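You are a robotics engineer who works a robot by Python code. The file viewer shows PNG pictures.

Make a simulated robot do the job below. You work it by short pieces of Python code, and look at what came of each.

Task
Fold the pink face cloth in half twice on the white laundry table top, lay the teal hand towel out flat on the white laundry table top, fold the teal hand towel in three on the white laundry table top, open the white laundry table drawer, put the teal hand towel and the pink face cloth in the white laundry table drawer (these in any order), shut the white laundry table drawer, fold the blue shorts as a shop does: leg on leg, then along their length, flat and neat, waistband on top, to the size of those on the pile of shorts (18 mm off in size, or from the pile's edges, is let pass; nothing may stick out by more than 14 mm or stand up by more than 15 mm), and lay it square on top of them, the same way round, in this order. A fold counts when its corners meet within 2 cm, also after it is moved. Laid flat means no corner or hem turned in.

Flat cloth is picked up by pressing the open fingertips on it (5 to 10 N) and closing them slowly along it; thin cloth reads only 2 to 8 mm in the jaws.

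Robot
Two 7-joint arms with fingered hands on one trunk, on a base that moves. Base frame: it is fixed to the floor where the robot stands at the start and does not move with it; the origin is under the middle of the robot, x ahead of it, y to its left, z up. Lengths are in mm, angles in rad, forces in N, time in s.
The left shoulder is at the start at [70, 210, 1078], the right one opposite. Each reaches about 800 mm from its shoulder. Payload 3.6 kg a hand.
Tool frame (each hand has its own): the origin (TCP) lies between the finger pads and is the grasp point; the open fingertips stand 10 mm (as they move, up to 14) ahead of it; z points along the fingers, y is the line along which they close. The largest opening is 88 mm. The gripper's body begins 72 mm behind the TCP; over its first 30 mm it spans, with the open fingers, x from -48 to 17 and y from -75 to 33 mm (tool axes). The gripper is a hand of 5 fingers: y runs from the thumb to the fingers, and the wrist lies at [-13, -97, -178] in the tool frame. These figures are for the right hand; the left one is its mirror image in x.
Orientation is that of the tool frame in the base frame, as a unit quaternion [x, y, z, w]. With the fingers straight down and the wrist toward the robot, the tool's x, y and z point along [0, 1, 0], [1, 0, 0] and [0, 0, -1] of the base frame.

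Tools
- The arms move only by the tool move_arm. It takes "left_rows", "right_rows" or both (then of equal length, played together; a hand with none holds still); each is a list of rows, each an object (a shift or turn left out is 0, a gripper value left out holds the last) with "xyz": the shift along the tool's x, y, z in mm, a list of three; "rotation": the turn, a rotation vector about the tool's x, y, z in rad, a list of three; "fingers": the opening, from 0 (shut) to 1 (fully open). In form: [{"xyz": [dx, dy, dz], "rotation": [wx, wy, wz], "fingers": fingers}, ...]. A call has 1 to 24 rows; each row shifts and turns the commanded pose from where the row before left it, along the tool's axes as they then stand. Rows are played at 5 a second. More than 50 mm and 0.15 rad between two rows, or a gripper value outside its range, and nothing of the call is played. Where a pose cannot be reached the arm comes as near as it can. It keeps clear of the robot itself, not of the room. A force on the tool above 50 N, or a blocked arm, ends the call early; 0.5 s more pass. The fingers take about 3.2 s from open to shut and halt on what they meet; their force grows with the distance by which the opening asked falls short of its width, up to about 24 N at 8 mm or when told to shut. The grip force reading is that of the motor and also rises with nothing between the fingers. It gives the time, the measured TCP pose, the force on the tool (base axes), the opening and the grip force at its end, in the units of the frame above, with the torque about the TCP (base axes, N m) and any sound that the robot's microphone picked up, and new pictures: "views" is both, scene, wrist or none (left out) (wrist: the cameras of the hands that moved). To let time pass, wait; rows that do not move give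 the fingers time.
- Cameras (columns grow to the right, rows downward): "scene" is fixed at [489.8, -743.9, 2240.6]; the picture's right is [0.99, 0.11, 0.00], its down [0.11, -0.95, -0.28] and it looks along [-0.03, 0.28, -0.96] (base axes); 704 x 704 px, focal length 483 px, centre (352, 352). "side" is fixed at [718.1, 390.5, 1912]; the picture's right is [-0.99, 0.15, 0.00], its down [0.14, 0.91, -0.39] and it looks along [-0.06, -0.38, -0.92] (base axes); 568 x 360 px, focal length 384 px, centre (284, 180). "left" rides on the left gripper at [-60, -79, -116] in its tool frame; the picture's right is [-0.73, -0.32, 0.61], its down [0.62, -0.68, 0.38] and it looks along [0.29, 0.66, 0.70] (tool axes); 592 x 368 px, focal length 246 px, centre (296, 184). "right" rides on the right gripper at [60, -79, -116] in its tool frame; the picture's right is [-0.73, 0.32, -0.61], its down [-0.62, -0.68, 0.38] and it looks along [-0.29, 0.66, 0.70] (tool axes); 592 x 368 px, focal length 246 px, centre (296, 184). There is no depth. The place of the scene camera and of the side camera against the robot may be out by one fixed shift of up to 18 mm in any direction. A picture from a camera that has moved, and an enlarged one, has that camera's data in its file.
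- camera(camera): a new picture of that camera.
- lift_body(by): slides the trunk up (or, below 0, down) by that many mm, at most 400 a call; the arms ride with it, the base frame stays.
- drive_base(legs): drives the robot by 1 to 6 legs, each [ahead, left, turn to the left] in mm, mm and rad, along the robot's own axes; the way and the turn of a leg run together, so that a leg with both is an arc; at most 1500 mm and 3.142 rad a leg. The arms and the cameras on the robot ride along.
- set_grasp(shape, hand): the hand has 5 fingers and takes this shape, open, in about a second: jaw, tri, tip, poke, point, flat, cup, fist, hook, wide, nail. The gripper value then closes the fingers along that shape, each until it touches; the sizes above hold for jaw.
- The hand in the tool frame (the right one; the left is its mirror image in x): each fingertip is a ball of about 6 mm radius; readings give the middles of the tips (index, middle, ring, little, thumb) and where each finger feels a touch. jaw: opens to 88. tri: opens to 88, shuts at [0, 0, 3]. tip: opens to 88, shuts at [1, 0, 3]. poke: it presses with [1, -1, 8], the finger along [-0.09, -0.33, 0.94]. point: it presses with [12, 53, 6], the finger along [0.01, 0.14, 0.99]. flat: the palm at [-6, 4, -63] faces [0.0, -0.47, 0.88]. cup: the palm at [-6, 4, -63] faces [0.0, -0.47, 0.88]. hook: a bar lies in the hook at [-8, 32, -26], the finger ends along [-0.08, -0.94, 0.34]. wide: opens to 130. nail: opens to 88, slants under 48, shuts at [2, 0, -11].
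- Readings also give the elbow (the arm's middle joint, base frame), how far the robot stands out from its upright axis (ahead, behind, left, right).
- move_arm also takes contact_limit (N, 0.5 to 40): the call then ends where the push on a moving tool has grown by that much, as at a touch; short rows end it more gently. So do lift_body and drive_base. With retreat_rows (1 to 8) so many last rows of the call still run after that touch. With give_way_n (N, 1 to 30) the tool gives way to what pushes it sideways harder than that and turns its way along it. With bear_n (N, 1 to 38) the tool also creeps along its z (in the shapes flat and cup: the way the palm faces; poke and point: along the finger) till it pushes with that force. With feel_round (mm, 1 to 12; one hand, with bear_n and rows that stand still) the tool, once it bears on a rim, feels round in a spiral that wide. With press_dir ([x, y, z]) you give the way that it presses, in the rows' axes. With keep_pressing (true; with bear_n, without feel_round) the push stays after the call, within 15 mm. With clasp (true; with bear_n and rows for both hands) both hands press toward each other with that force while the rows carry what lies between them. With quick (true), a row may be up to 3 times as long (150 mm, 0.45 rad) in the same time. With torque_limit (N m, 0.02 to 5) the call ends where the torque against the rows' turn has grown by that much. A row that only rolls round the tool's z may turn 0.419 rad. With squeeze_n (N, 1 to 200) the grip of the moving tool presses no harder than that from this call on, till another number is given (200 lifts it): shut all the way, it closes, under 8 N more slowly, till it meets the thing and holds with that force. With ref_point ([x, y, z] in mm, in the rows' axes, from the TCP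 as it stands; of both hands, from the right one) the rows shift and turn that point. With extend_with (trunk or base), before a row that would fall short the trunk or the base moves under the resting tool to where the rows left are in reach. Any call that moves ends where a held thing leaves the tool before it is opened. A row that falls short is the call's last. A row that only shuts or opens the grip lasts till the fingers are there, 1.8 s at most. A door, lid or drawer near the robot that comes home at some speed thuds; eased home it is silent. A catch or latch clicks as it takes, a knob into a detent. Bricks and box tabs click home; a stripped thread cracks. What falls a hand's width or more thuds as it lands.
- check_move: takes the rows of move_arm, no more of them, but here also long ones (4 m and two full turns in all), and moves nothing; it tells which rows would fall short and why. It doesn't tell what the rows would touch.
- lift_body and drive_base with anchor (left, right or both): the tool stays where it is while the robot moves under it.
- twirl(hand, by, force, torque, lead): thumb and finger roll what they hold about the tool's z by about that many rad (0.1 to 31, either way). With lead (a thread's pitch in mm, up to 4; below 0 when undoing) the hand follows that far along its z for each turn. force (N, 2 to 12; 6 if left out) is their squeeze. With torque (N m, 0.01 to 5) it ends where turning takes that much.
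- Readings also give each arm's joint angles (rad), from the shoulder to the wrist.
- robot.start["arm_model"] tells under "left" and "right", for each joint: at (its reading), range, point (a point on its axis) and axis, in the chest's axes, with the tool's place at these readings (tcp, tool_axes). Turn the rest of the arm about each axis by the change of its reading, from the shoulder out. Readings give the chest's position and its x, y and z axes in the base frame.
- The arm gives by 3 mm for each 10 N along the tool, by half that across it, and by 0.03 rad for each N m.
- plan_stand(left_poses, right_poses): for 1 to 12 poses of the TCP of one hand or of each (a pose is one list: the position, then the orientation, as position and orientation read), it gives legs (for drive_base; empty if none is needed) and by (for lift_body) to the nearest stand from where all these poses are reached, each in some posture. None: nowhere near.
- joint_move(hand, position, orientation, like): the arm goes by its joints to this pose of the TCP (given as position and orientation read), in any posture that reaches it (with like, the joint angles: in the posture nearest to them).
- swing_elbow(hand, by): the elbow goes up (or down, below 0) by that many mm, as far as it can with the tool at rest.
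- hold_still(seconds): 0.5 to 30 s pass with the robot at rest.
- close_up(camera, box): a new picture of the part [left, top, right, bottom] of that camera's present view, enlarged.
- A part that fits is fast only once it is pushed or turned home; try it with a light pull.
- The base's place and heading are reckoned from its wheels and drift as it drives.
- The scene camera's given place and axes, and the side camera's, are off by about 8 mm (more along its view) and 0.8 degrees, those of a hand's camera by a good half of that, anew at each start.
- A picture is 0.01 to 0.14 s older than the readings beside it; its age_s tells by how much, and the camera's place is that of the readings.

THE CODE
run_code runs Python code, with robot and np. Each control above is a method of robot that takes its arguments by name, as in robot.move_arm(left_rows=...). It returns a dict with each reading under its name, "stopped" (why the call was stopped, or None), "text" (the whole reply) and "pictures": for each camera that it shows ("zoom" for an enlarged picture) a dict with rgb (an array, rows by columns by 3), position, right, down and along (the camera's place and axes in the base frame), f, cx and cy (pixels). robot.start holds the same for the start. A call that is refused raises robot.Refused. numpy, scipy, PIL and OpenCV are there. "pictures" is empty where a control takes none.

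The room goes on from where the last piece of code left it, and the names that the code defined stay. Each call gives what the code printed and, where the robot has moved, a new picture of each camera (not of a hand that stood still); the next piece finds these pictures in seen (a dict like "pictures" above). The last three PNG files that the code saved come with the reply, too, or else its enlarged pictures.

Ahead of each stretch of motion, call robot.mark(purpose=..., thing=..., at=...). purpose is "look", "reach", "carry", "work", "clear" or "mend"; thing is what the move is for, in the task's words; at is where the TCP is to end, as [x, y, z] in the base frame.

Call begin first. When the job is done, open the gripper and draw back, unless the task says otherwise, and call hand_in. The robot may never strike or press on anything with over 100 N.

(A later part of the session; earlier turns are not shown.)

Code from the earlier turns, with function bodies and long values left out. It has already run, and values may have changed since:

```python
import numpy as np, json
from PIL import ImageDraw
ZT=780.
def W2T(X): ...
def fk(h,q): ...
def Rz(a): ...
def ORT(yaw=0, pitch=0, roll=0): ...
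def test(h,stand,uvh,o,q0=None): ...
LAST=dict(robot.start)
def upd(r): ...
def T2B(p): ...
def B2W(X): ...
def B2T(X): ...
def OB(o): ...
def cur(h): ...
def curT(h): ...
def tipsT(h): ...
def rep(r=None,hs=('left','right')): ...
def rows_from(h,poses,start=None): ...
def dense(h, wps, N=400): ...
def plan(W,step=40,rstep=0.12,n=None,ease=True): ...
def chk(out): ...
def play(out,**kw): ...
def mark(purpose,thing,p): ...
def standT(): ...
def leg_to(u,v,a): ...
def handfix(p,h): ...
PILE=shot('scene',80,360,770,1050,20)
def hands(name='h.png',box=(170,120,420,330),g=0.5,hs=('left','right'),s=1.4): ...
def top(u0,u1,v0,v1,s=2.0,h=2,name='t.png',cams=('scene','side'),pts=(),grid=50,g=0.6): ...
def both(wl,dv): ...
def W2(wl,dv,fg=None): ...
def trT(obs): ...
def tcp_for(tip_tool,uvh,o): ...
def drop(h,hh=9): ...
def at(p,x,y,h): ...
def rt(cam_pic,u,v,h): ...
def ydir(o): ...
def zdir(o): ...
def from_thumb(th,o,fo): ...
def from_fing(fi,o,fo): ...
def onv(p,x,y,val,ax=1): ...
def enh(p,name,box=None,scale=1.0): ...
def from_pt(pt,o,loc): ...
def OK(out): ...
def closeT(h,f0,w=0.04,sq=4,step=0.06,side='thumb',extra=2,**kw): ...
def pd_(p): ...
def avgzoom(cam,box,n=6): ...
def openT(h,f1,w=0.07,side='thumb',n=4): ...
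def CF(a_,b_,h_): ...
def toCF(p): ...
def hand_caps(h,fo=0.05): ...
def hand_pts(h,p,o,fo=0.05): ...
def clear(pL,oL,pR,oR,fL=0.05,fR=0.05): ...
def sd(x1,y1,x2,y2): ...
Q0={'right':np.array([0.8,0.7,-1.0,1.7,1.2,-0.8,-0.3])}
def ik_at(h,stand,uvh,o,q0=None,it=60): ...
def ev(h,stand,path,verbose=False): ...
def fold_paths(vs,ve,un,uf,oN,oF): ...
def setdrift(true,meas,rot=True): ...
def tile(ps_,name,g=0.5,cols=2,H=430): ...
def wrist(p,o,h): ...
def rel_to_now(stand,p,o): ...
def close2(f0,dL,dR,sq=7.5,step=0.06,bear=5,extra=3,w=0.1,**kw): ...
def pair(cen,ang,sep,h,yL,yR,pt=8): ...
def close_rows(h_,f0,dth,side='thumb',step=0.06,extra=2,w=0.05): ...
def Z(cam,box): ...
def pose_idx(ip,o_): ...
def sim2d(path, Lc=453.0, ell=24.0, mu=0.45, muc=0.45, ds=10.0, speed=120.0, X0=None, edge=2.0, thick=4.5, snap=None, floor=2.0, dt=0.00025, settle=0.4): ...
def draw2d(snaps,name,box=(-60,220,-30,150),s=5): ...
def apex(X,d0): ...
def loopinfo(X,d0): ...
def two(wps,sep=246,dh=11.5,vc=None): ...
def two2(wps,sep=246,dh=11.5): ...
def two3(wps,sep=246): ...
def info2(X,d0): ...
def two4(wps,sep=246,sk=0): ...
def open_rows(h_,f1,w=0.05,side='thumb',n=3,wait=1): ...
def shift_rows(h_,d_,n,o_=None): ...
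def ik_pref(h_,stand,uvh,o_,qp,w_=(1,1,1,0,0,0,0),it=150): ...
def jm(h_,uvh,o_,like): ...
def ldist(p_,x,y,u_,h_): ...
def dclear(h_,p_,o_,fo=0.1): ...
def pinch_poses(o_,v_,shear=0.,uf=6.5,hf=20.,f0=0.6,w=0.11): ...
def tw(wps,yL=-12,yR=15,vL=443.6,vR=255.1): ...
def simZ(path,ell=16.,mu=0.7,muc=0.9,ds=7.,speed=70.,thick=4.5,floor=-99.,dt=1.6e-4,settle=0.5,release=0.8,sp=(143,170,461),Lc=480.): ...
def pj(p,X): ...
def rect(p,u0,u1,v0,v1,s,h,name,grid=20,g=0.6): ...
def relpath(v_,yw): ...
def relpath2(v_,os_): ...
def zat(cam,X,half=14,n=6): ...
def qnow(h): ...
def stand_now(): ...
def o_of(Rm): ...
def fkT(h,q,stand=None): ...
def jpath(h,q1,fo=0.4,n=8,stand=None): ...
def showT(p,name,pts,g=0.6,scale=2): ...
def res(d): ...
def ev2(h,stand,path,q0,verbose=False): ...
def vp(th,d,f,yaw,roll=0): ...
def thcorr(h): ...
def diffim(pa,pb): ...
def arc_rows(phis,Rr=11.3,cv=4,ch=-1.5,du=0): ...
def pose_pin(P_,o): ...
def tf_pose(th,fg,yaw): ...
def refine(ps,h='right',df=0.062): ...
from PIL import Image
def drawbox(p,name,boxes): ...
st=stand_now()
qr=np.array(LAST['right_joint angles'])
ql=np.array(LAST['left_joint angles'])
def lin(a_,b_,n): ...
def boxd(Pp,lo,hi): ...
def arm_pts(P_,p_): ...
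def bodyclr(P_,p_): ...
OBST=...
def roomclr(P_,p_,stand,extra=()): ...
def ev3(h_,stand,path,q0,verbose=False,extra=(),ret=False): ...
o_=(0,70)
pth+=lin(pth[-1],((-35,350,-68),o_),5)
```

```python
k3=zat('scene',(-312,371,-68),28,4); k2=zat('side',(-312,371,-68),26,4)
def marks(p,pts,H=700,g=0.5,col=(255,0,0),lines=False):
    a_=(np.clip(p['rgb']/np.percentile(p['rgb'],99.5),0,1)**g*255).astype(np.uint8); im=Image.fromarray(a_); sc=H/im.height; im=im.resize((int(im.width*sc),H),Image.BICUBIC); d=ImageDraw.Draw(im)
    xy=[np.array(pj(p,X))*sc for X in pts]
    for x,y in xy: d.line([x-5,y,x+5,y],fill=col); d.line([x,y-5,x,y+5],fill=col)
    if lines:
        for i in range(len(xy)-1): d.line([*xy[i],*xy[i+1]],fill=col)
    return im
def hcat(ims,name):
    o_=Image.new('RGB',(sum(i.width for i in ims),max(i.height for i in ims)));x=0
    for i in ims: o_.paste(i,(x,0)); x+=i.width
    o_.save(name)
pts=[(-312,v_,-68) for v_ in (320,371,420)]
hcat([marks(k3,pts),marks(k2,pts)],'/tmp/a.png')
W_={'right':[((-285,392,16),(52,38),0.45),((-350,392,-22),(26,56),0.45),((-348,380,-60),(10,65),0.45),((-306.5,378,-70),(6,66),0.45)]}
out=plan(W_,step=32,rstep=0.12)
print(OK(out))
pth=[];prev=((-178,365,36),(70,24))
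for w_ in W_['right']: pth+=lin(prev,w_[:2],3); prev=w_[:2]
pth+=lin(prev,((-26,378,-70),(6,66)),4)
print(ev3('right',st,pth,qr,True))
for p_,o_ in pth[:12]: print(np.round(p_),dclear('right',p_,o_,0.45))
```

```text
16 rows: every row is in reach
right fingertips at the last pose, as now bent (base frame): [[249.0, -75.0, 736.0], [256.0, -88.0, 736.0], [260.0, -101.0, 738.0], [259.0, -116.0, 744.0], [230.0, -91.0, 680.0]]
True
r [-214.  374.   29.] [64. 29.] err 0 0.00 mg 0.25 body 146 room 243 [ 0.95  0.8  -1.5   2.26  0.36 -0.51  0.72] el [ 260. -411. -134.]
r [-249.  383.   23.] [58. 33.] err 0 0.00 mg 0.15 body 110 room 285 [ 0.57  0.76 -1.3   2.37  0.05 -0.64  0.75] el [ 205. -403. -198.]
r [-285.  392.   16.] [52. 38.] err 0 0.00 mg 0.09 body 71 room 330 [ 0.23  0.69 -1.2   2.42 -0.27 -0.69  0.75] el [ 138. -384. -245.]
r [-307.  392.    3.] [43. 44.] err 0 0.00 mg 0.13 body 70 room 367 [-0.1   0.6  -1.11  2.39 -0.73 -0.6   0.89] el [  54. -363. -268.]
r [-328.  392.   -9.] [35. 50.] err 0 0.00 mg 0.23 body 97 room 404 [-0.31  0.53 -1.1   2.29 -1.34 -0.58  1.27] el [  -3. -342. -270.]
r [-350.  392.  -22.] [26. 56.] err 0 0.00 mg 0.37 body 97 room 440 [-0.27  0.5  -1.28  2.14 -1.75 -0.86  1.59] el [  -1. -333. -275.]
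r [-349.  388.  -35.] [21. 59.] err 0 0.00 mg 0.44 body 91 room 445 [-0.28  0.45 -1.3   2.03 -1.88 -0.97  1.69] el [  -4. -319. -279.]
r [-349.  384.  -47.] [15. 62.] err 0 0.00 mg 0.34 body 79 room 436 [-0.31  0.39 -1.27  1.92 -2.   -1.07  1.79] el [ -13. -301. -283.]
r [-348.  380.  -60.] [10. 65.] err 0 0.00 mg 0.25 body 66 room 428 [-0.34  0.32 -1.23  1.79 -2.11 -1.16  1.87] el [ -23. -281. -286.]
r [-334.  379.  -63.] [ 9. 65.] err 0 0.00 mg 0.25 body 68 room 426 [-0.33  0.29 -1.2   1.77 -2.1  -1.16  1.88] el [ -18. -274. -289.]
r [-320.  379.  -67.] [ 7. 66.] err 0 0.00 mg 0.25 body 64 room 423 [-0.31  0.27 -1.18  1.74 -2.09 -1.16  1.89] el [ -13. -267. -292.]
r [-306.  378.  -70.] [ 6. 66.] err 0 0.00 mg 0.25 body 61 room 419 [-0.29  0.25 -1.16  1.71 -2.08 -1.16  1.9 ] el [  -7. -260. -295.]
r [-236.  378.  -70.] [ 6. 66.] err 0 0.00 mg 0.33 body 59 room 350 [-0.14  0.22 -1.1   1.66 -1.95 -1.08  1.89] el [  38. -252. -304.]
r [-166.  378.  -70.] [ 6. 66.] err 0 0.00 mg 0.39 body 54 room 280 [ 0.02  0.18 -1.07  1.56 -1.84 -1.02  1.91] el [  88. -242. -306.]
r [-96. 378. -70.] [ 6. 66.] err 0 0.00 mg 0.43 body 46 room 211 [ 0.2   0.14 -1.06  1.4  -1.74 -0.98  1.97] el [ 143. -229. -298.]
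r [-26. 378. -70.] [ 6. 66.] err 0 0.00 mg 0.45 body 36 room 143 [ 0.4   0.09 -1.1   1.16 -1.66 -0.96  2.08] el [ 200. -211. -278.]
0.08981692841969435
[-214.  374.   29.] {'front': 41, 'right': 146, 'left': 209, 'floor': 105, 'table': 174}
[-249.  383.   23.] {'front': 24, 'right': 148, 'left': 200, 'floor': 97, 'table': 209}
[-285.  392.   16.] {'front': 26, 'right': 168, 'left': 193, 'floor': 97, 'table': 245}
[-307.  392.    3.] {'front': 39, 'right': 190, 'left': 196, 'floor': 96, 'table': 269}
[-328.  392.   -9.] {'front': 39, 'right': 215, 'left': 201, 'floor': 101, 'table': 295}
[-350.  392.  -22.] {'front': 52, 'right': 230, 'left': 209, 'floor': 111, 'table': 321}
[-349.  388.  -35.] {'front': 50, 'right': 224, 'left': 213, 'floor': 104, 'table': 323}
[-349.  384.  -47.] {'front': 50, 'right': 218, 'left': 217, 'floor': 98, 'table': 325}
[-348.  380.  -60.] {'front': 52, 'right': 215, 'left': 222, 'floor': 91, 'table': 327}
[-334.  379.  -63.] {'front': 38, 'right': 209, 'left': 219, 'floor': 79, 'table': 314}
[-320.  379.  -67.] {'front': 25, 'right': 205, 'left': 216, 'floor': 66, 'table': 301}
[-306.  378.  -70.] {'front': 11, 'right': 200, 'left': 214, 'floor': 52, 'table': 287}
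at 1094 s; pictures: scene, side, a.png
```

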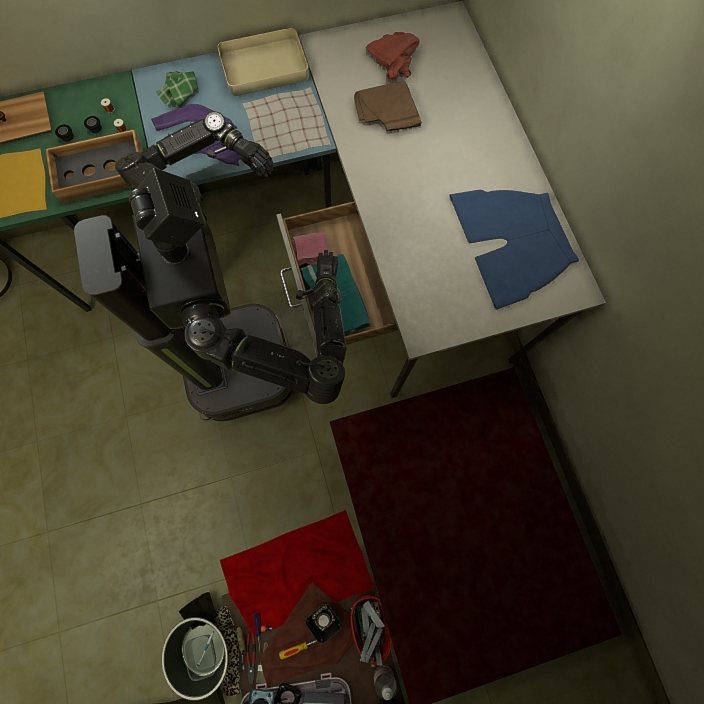

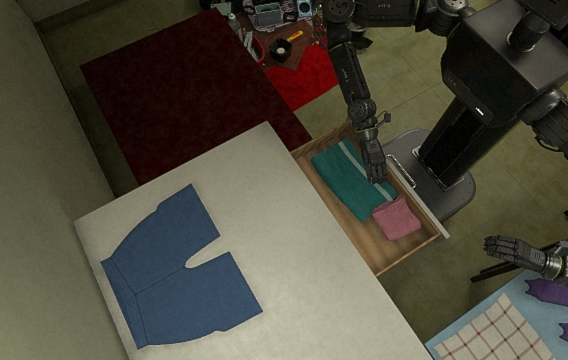

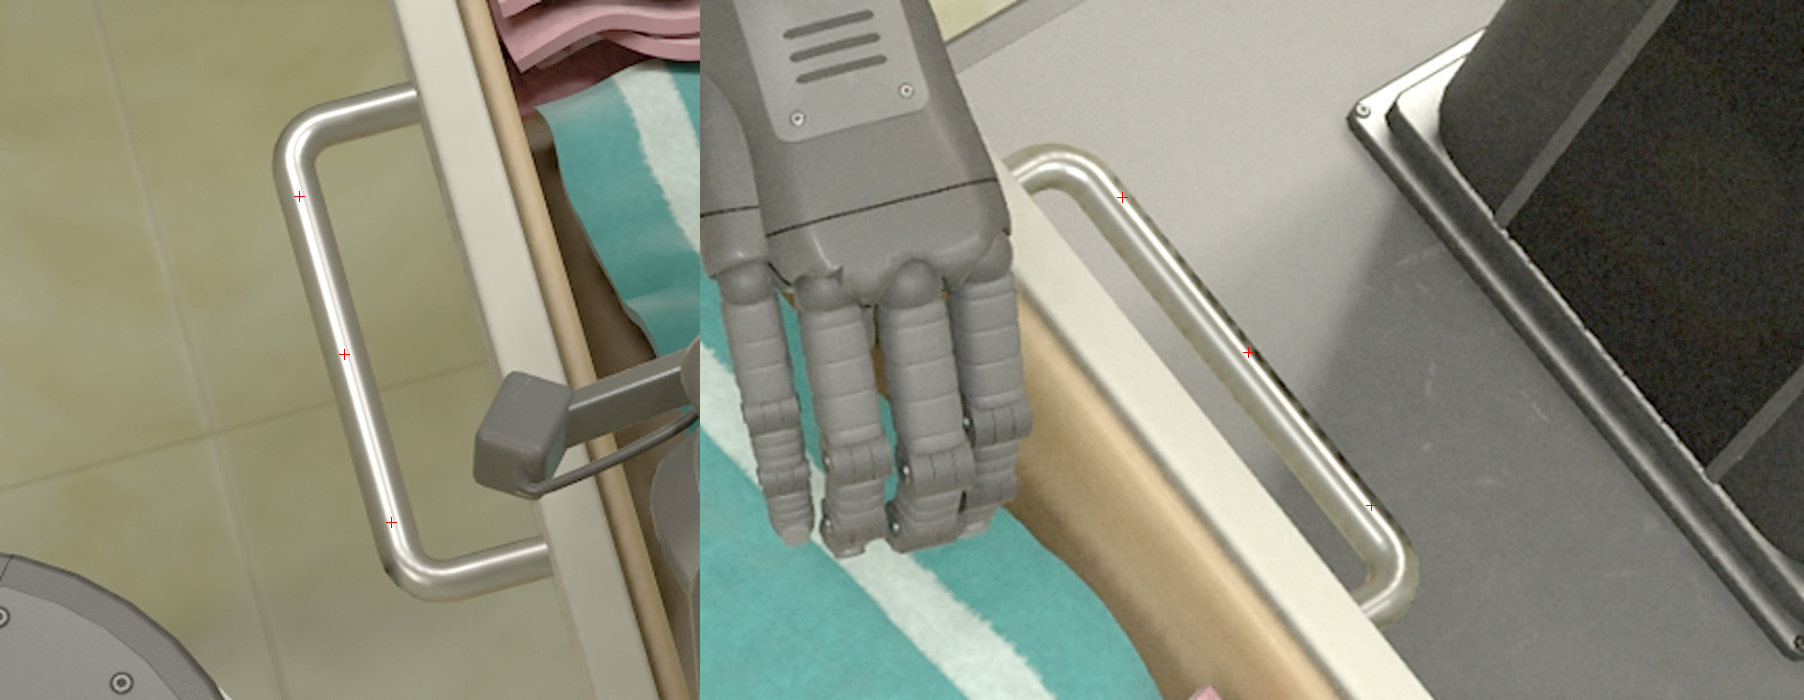

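```python
W_={'right':[((-285,392,16),(52,38),0.45),((-350,392,-22),(26,56),0.45),((-352,382,-58),(12,64),0.45),((-335,379,-69),(6,66),0.45)]}
out=plan(W_,step=32,rstep=0.12)
if OK(out):
    mark('reach','white laundry table drawer',(-306,378,-71))
    r=play(out); rep(r,['right'])
pr=handfix(robot.camera(camera='right')['pictures']['right'],'right')
hcat([marks(pr,[(-311,v_,-68) for v_ in (320,345,371,395,420)],H=900)],'/tmp/a.png')
print(LAST['right_joint angles'])
```

```text
15 rows: every row is in reach
right fingertips at the last pose, as now bent (base frame): [[222.0, -85.0, 737.0], [229.0, -98.0, 737.0], [234.0, -111.0, 739.0], [233.0, -127.0, 745.0], [203.0, -101.0, 681.0]]
right T [-335.4  379.4  -69.6] o [ 5.8 66.1  0.3] F [1.2, -1.0, -1.5] w 39.6 g 0.0 q [-0.22  0.3  -1.33  1.72 -2.01 -1.31  1.84]
t 1098.3 chest z 1073.6
[-0.222, 0.297, -1.326, 1.716, -2.014, -1.312, 1.843]
at 1098 s; pictures: scene, right, side, a.png
```

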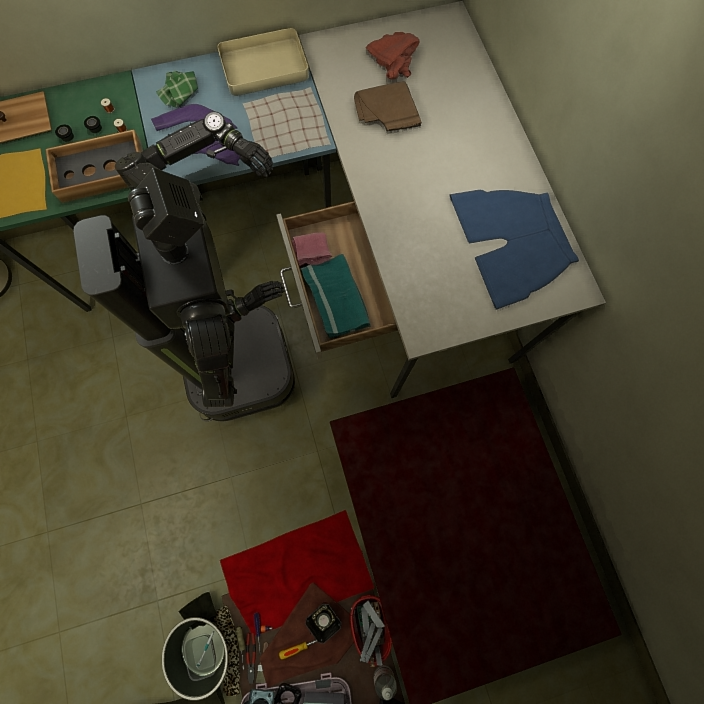

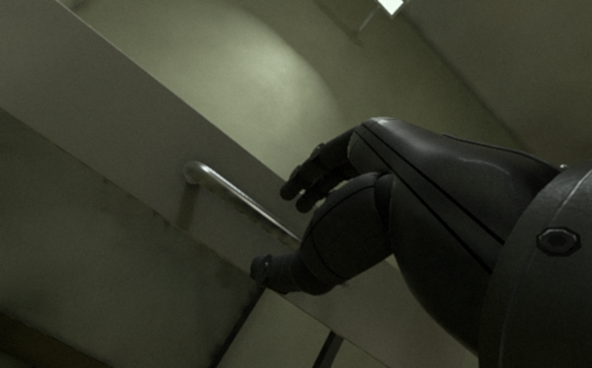

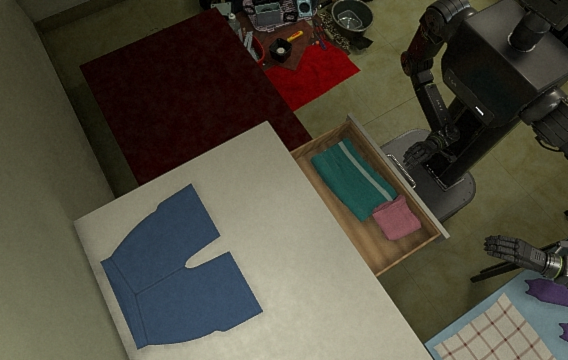

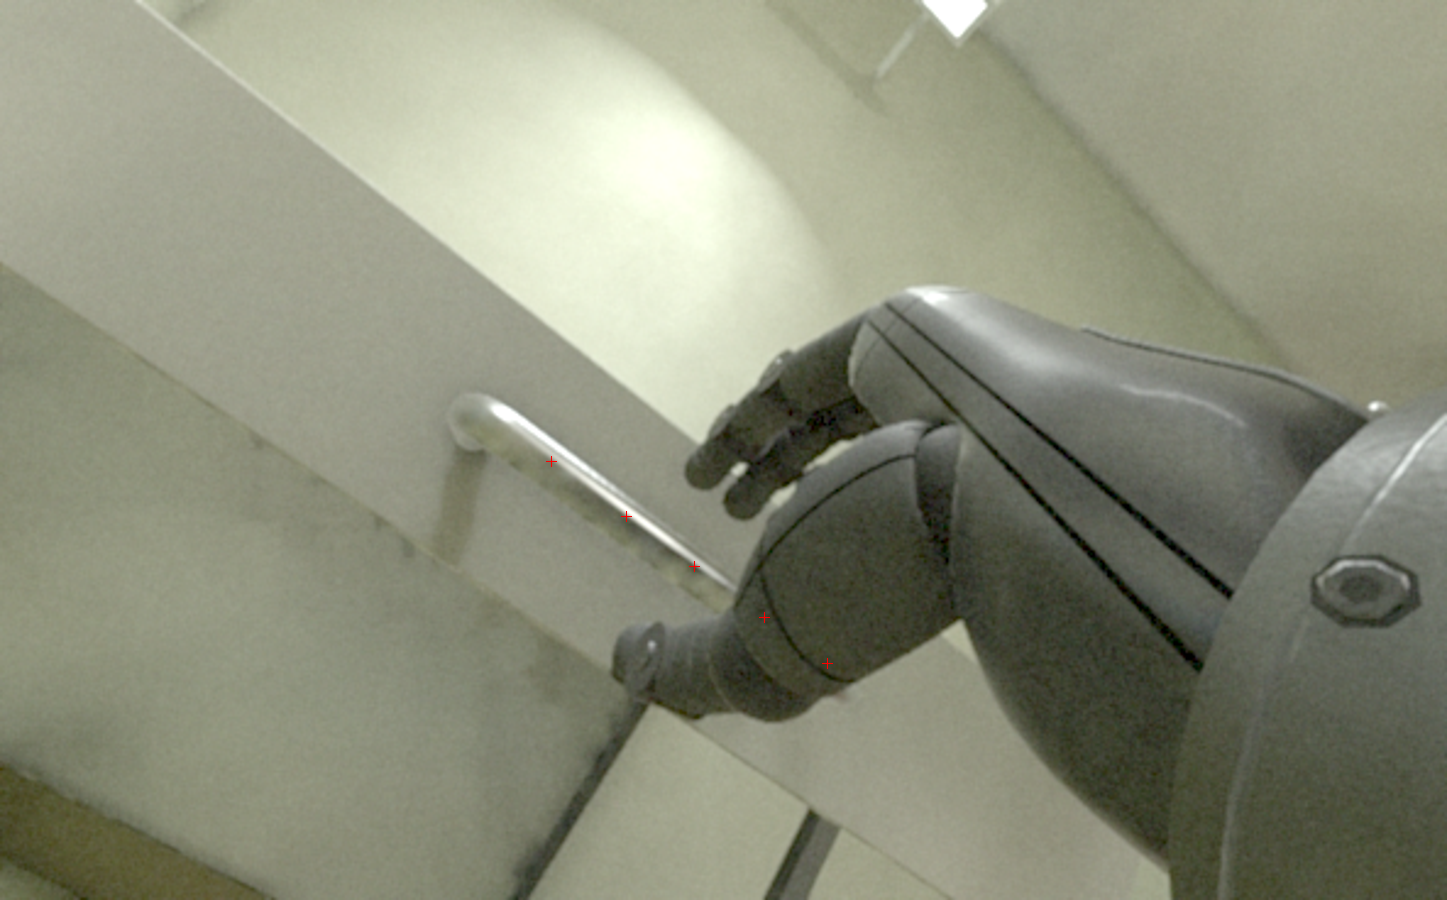

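```python
k3=zat('scene',(-150,370,-80),75,4); k2=zat('side',(-150,370,-80),72,4)
tile([k3,k2],'/tmp/a.png',H=900)
out=plan({'right':[((-305.5,378,-70.5),(6,66),0.45)]},step=14)
out['right_rows']+=[{'fingers':0.0}]+[{}]
if OK(out):
    r=play(out,squeeze_n=18); rep(r,['right'])
print(LAST['right_touch'])
```

```text
6 rows: every row is in reach
right fingertips at the last pose, as now bent (base frame): [[249.0, -76.0, 731.0], [256.0, -88.0, 732.0], [260.0, -102.0, 733.0], [258.0, -118.0, 740.0], [233.0, -90.0, 685.0]]
right T [-303.1  378.2  -72. ] o [ 6.5 65.9 -0.5] F [4.8, 0.5, -2.0] w 1.8 g 17.8 q [-0.26  0.26 -1.18  1.7  -2.06 -1.18  1.89]
t 1101.5 chest z 1074.6
[[4.2, 6.0, -2.5], [-7.8, 2.3, -1.4], [-23.5, 2.9, -3.0], [-36.6, 4.7, -10.2], [1.3, -5.0, -2.9]]
at 1102 s; pictures: scene, right, side
```

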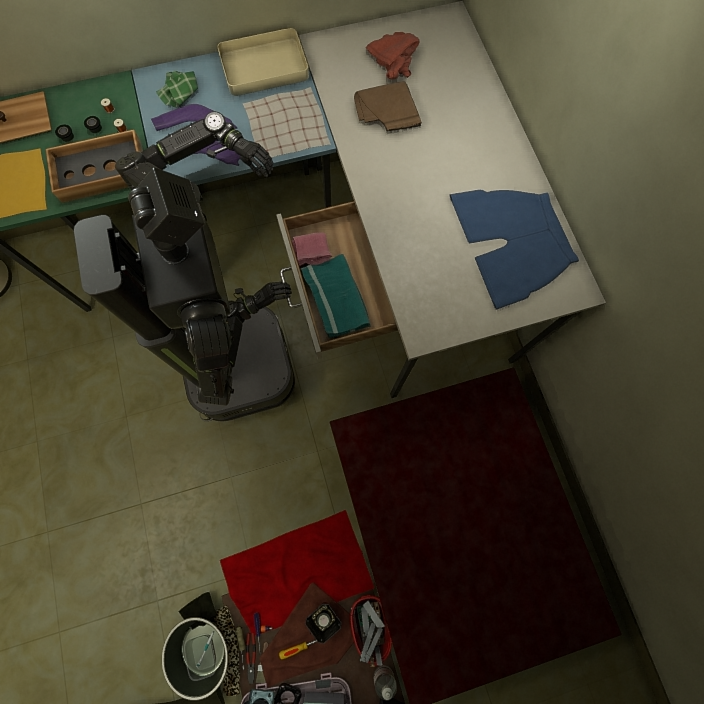

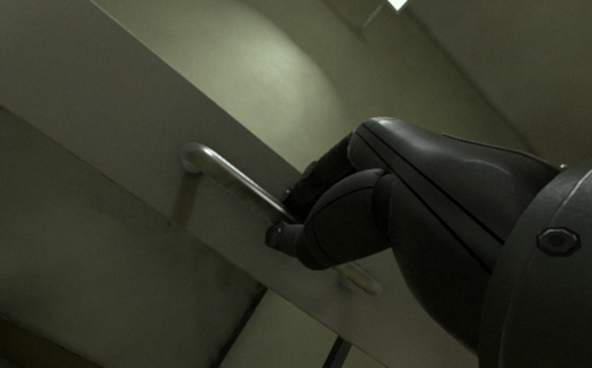

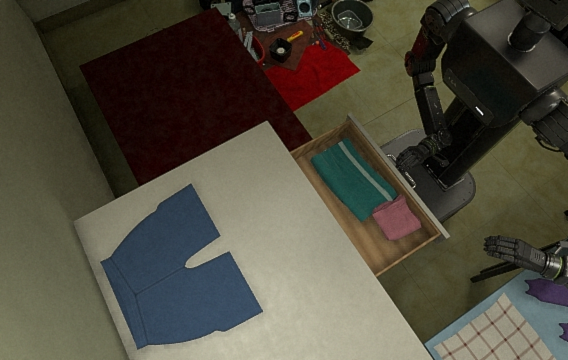

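```python
out=plan({'right':[((-58,378,-71),(6,66),None)]},step=22)
if OK(out):
    mark('work','white laundry table drawer',(-25,378,-71))
    r=play(out,give_way_n=8); rep(r,['right']); print(r['text'][:200])
print(LAST['right_touch'])
k3=zat('scene',(-40,371,-50),50,4); k2=zat('side',(-40,371,-50),50,4)
hcat([marks(k3,[(-31.5,320,-68),(-31.5,420,-68)]),marks(k2,[(-31.5,320,-68),(-31.5,420,-68)])],'/tmp/a.png')
```

```text
15 rows: every row is in reach
right fingertips at the last pose, as now bent (base frame): [[469.0, 13.0, 715.0], [474.0, 1.0, 714.0], [479.0, -13.0, 715.0], [479.0, -28.0, 722.0], [465.0, 7.0, 703.0]]
STOPPED: stopped in row 4 (right hand): the held thing left the tool; the commanded pose is now the measured one
right T [-276.7  377.3  -75.8] o [ 6.7 66.5 -0.5] F [2.9, 0.6, -8.0] w 1.5 g 18.1 q [-0.21  0.25 -1.16  1.67 -2.03 -1.15  1.92]
t 1102.8 chest z 1074.7
time: 1102.8
left_position: [135.1, 229.2, 882.6]
left_orientation: [0.81, 0.444, 0.184, 0.335]
left_force: [1.0, 1.4, 0.4]
left_ft_torque: [0.04, 0.15, -0.27]
left_gripper_width: 38.1
left_grasp_forc
[None, None, None, None, [0.9, -8.5, -20.9]]
at 1103 s; pictures: scene, right, side, a.png
```

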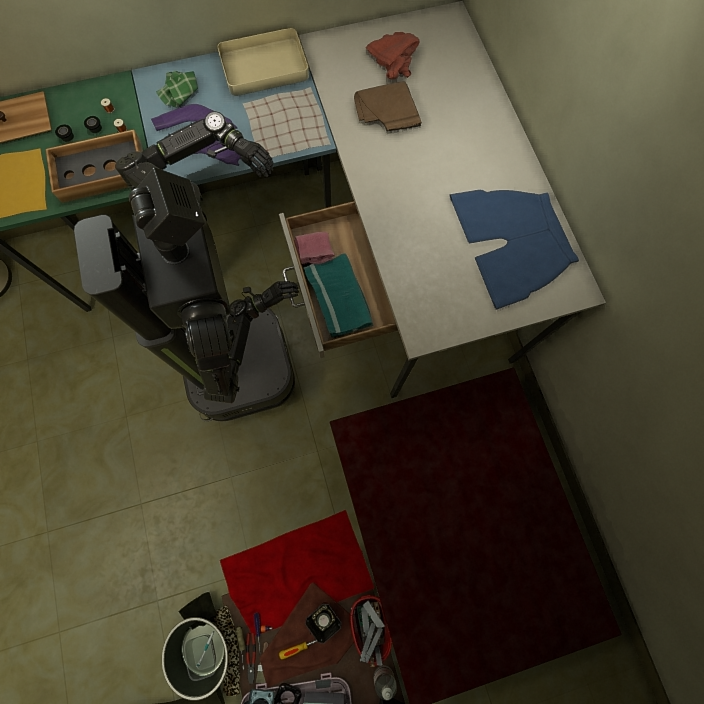

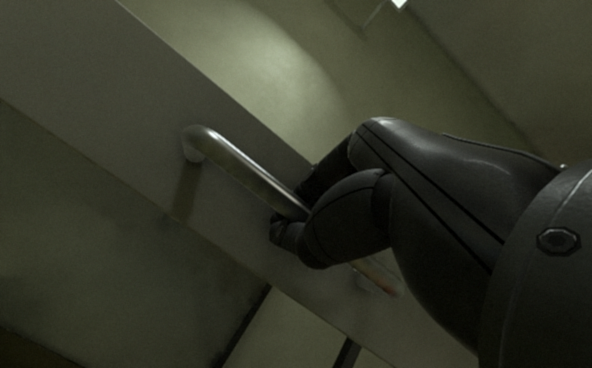

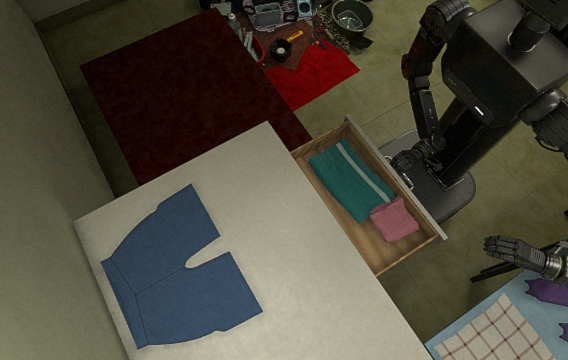

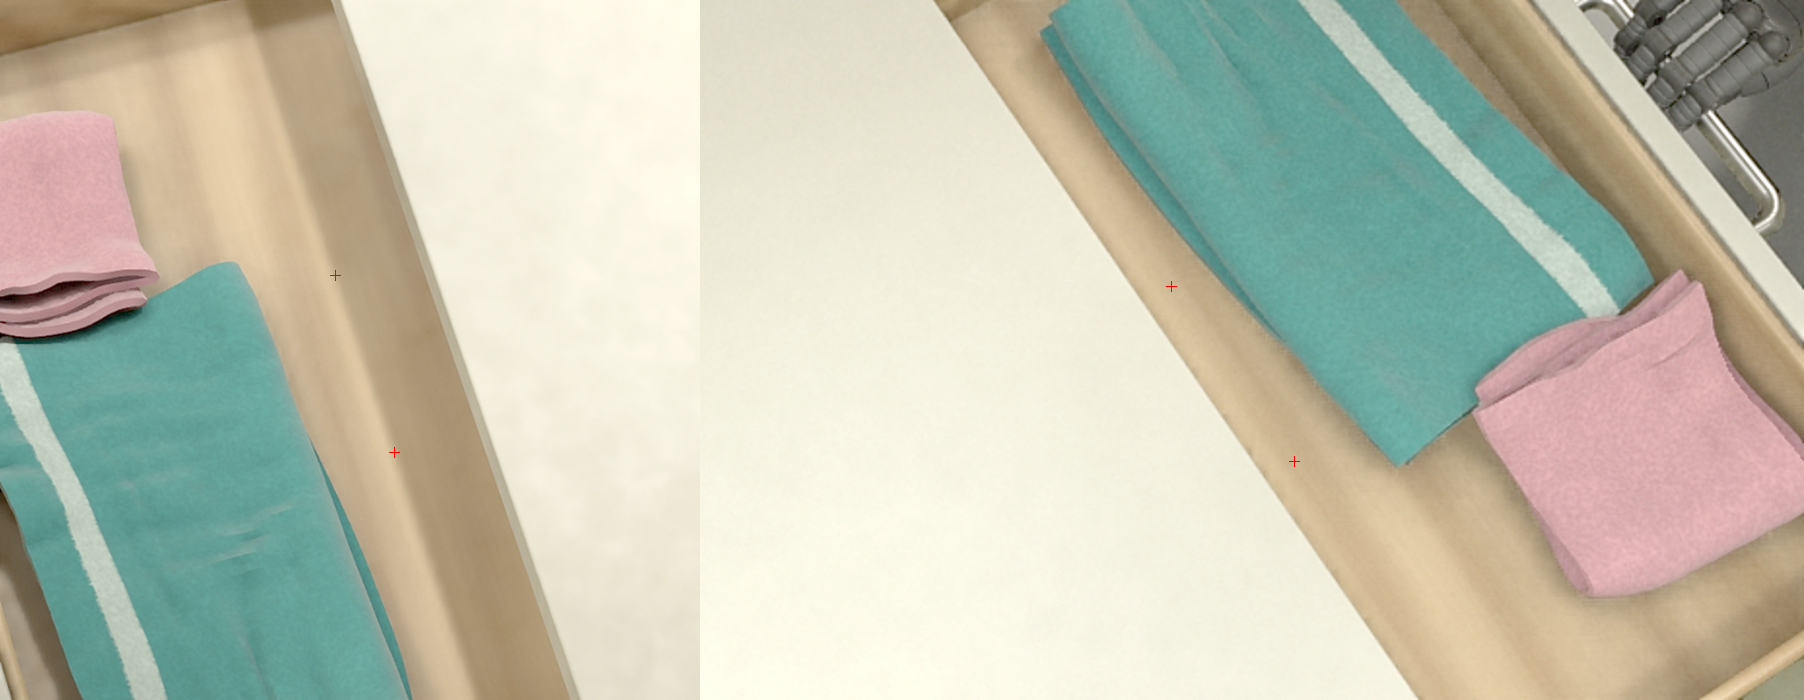

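```python
k3=zat('scene',(-228,446,-60),14,4); k2=zat('side',(-228,446,-60),16,4)
tile([k3,k2],'/tmp/b.png',H=560)
p0_,o0_=curT('right')
steps=np.array([3,6,9,13,17,20,22,22,22,22,22,20,17,13,10,7,4.]); steps*= (-28-p0_[0])/steps.sum()
us=p0_[0]+np.cumsum(steps)
out={'right_rows':rows_from('right',[(T2B((u_,377.5,p0_[2]-min(1,(i+1)/2)*1.5)),OB((6.5,66.3)),None) for i,u_ in enumerate(us)])}
if OK(out):
    r=play(out); rep(r,['right'])
print(LAST['right_touch'])
k3=zat('scene',(-40,371,-50),50,4); k2=zat('side',(-40,371,-50),50,4)
hcat([marks(k3,[(-31.5,320,-68),(-31.5,420,-68)]),marks(k2,[(-31.5,320,-68),(-31.5,420,-68)])],'/tmp/a.png')
```

```text
17 rows: every row is in reach
right fingertips at the last pose, as now bent (base frame): [[495.0, 23.0, 705.0], [498.0, 12.0, 704.0], [504.0, -1.0, 706.0], [504.0, -15.0, 712.0], [493.0, 19.0, 699.0]]
right T [-35.1 378.5 -76.1] o [ 6.8 66.3 -0.1] F [-12.0, -5.8, -2.1] w 0.9 g 18.1 q [ 0.32  0.06 -0.98  1.17 -1.81 -0.89  2.13]
t 1106.7 chest z 1074.6
[None, [-7.7, 14.9, -1.9], [-24.9, 4.9, 2.7], None, [-0.1, -11.5, -26.8]]
at 1107 s; pictures: scene, right, side, b.png, a.png
```

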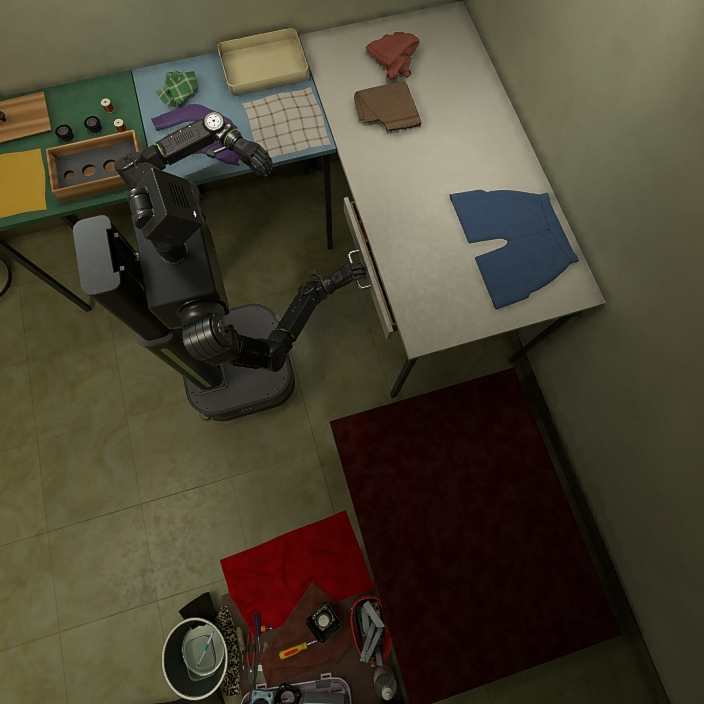

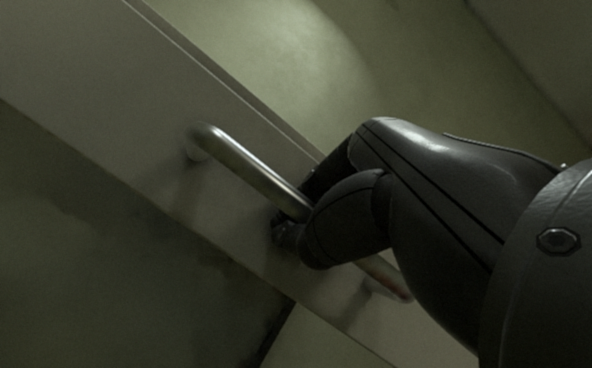

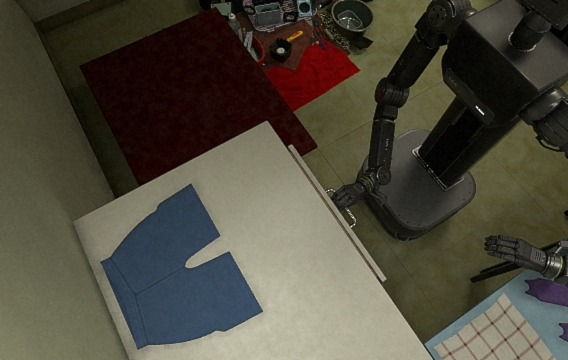

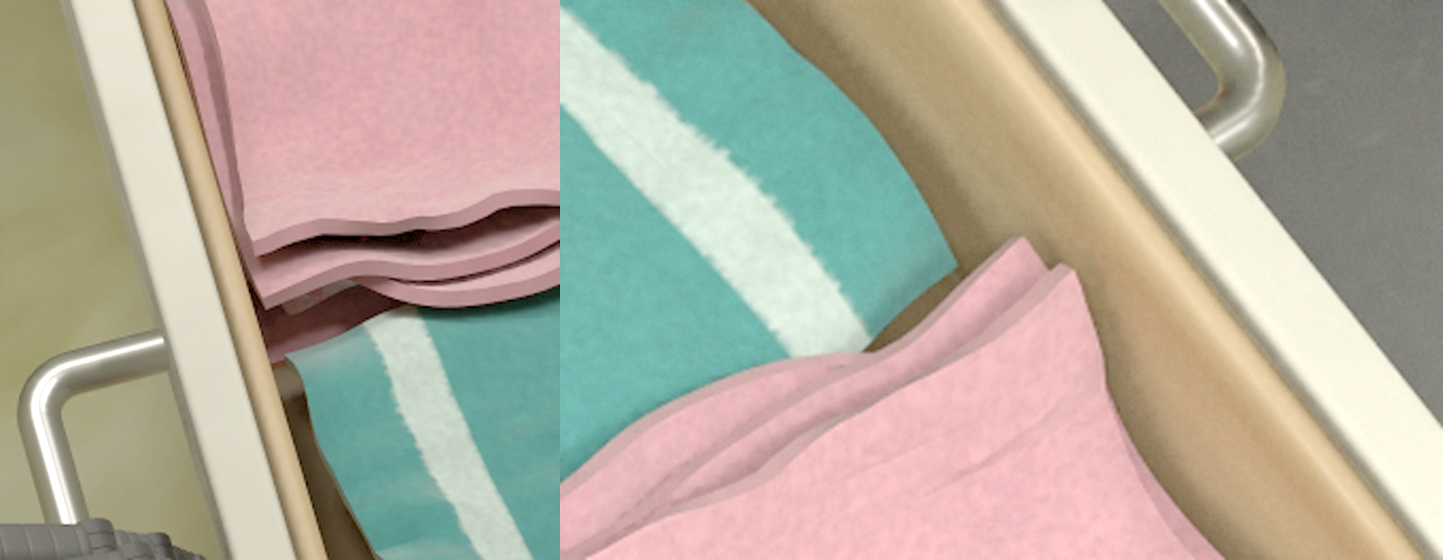

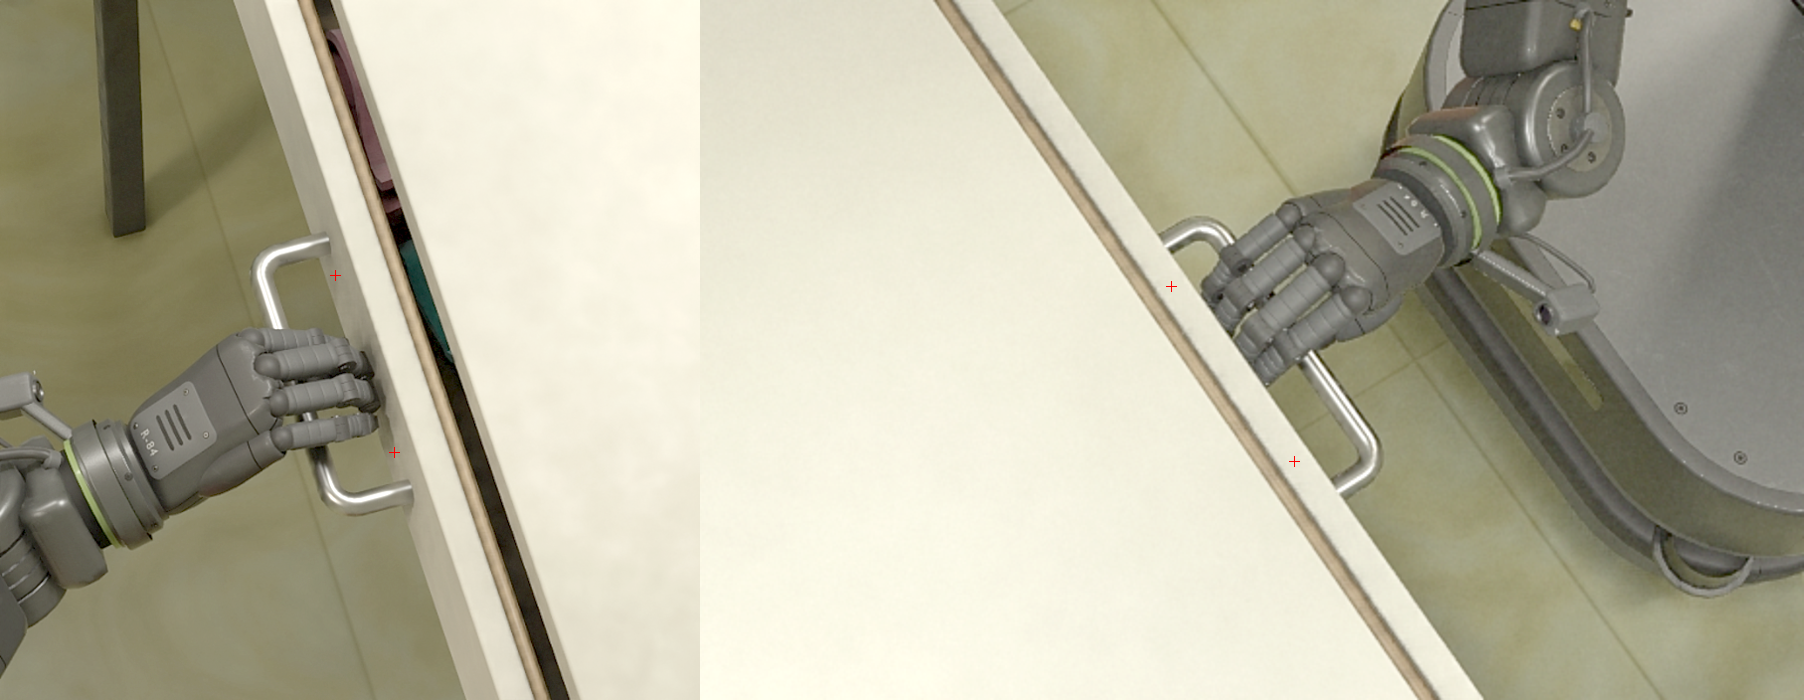

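```python
Rm=ORT(*curT('right')[1])
rows=[{'xyz':(Rm.T@np.array([d_,0,0])).tolist()} for d_ in [5,5,5,5,5,4,3,3,2,2,2,2,2,2]]
r=upd(robot.move_arm(right_rows=rows,contact_limit=14)); rep(r,['right']); print([l_ for l_ in r['text'].split('\n') if 'sound' in l_ or 'hear' in l_])
k3=zat('scene',(-40,371,-50),50,4); k2=zat('side',(-40,371,-50),50,4)
hcat([marks(k3,[(-31.5,320,-68),(-31.5,420,-68)]),marks(k2,[(-31.5,320,-68),(-31.5,420,-68)])],'/tmp/a.png')
```

```text
STOPPED: stopped in row 14 (right hand): the force on the tool changed by as much as was asked; the commanded pose now lies on the row's line, as far along as the tool got
right T [  1.2 378.4 -76.2] o [ 6.8 66.3 -0.1] F [-8.6, -5.1, -1.8] w 1.2 g 17.9 q [ 0.42  0.01 -0.99  1.   -1.82 -0.88  2.22]
t 1110.0 chest z 1074.6
[]
at 1110 s; pictures: scene, right, side, a.png
```

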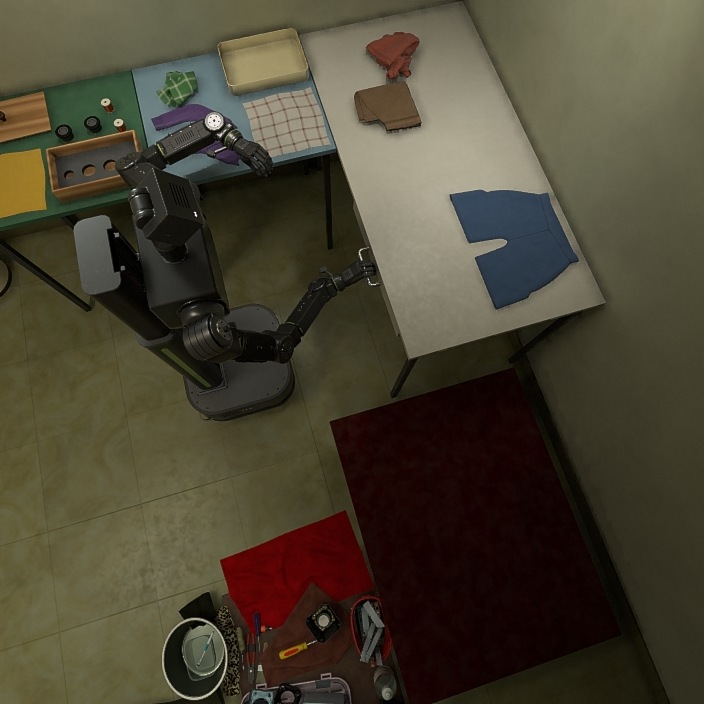

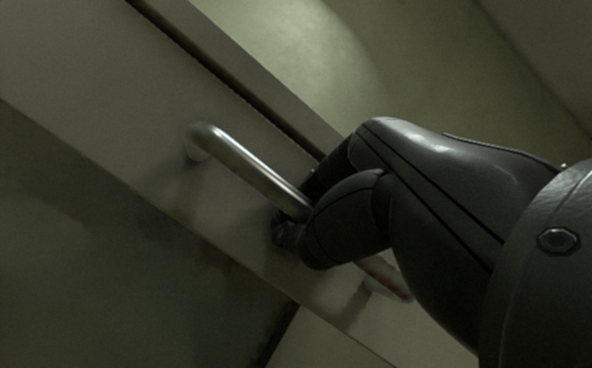

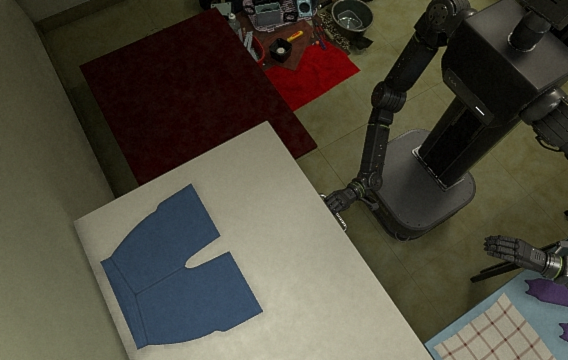

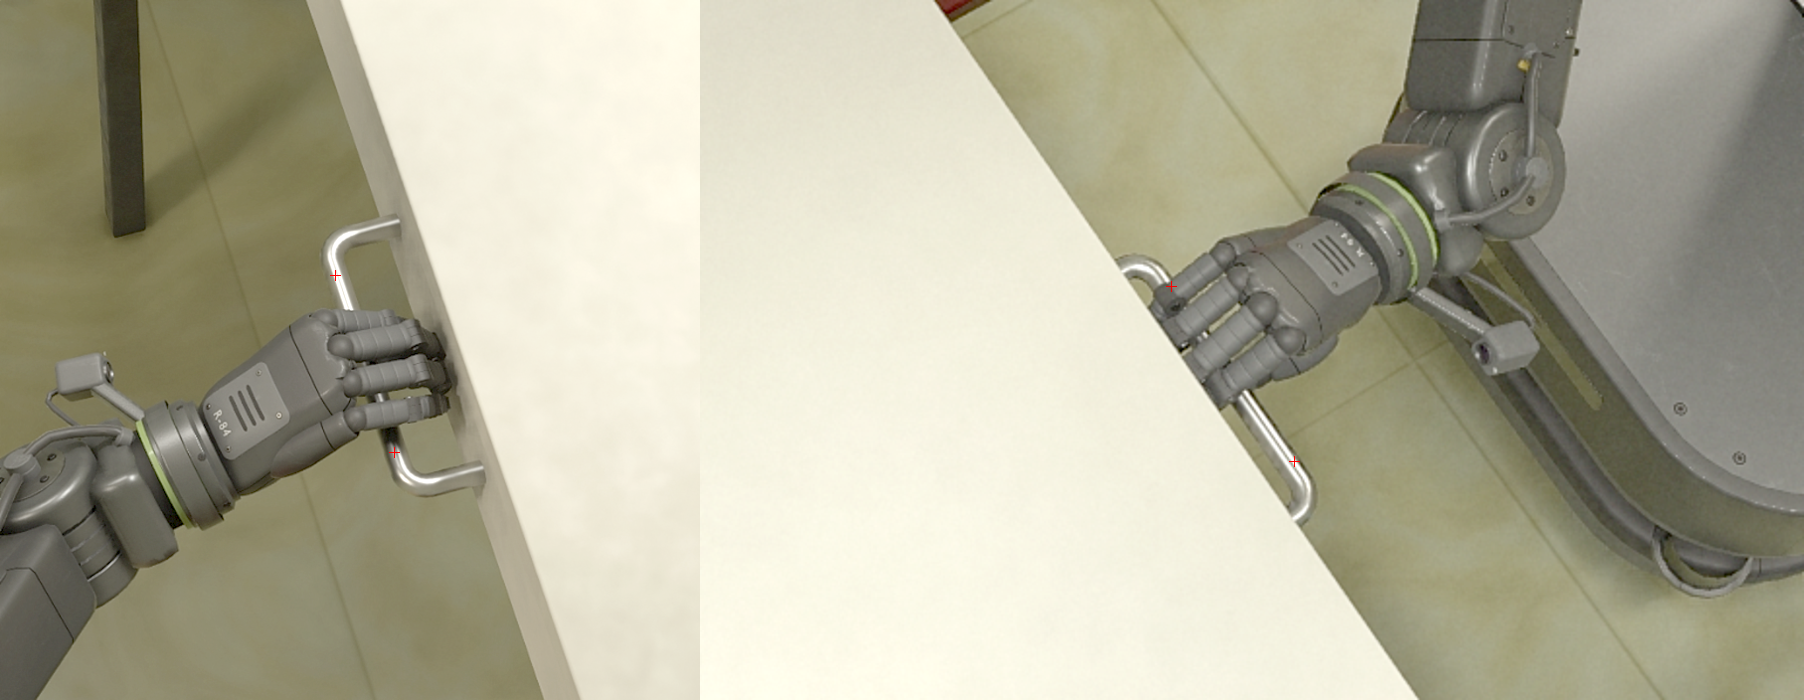

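```python
zs=zat('scene',(490,300,4),76,8); zs2=zat('side',(490,300,4),100,8)
rect(zs,290,690,50,550,2.0,7,'/tmp/a.png',grid=50); rect(zs2,290,690,50,550,2.0,7,'/tmp/b.png',grid=50)
print(PILE)
print(W2T(zs['position']),W2T(zs2['position']))
```

```text
{'position': array([ 506.752, -732.437, 2237.55 ]), 'right': array([0.994, 0.107, 0.018]), 'down': array([ 0.108, -0.954, -0.278]), 'along': array([-0.012,  0.279, -0.96 ]), 'f': 3398.5, 'cx': 98.6, 'cy': 2055.7, 'age_s': 0.061, 'rgb': array([[[123, 118,  98],
        [124, 118,  99],
        [125, 119, 101],
        ...,
        [119, 115,  96],
        [120, 116,  96],
        [120, 115,  96]],

       [[125, 120, 100],
        [124, 119, 100],
        [125, 120, 101],
        ...,
        [119, 114,  96],
        [119, 114,  96],
        [119, 114,  95]],

       [[124, 119, 100],
        [124, 120, 100],
        [124, 120, 101],
        ...,
        [120, 115,  97],
        [122, 116,  98],
        [119, 114,  96]],

       ...,

       [[ 12,  10,   4],
        [ 12,  11,   3],
        [ 14,  12,   5],
        ...,
        [162, 157, 137],
        [162, 156, 137],
        [161, 157, 137]],

       [[ 13,  11,   4],
        [ 12,  10,   3],
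        [ 12,  10,   3],
        ...,
        [162, 156, 137],
        [162, 156, 137],
        [161, 155, 137]],

       [[ 13,  11,   4],
        [ 12,  10,   3],
        [ 12,  11,   3],
        ...,
        [161, 155, 136],
        [161, 155, 136],
        [161, 156, 138]]], shape=(704, 704, 3), dtype=uint8), 'cam': 'scene'}
[-312.107 -325.037 1457.55 ] [ 313.982  619.921 1115.613]
at 1110 s; pictures: a.png, b.png
```

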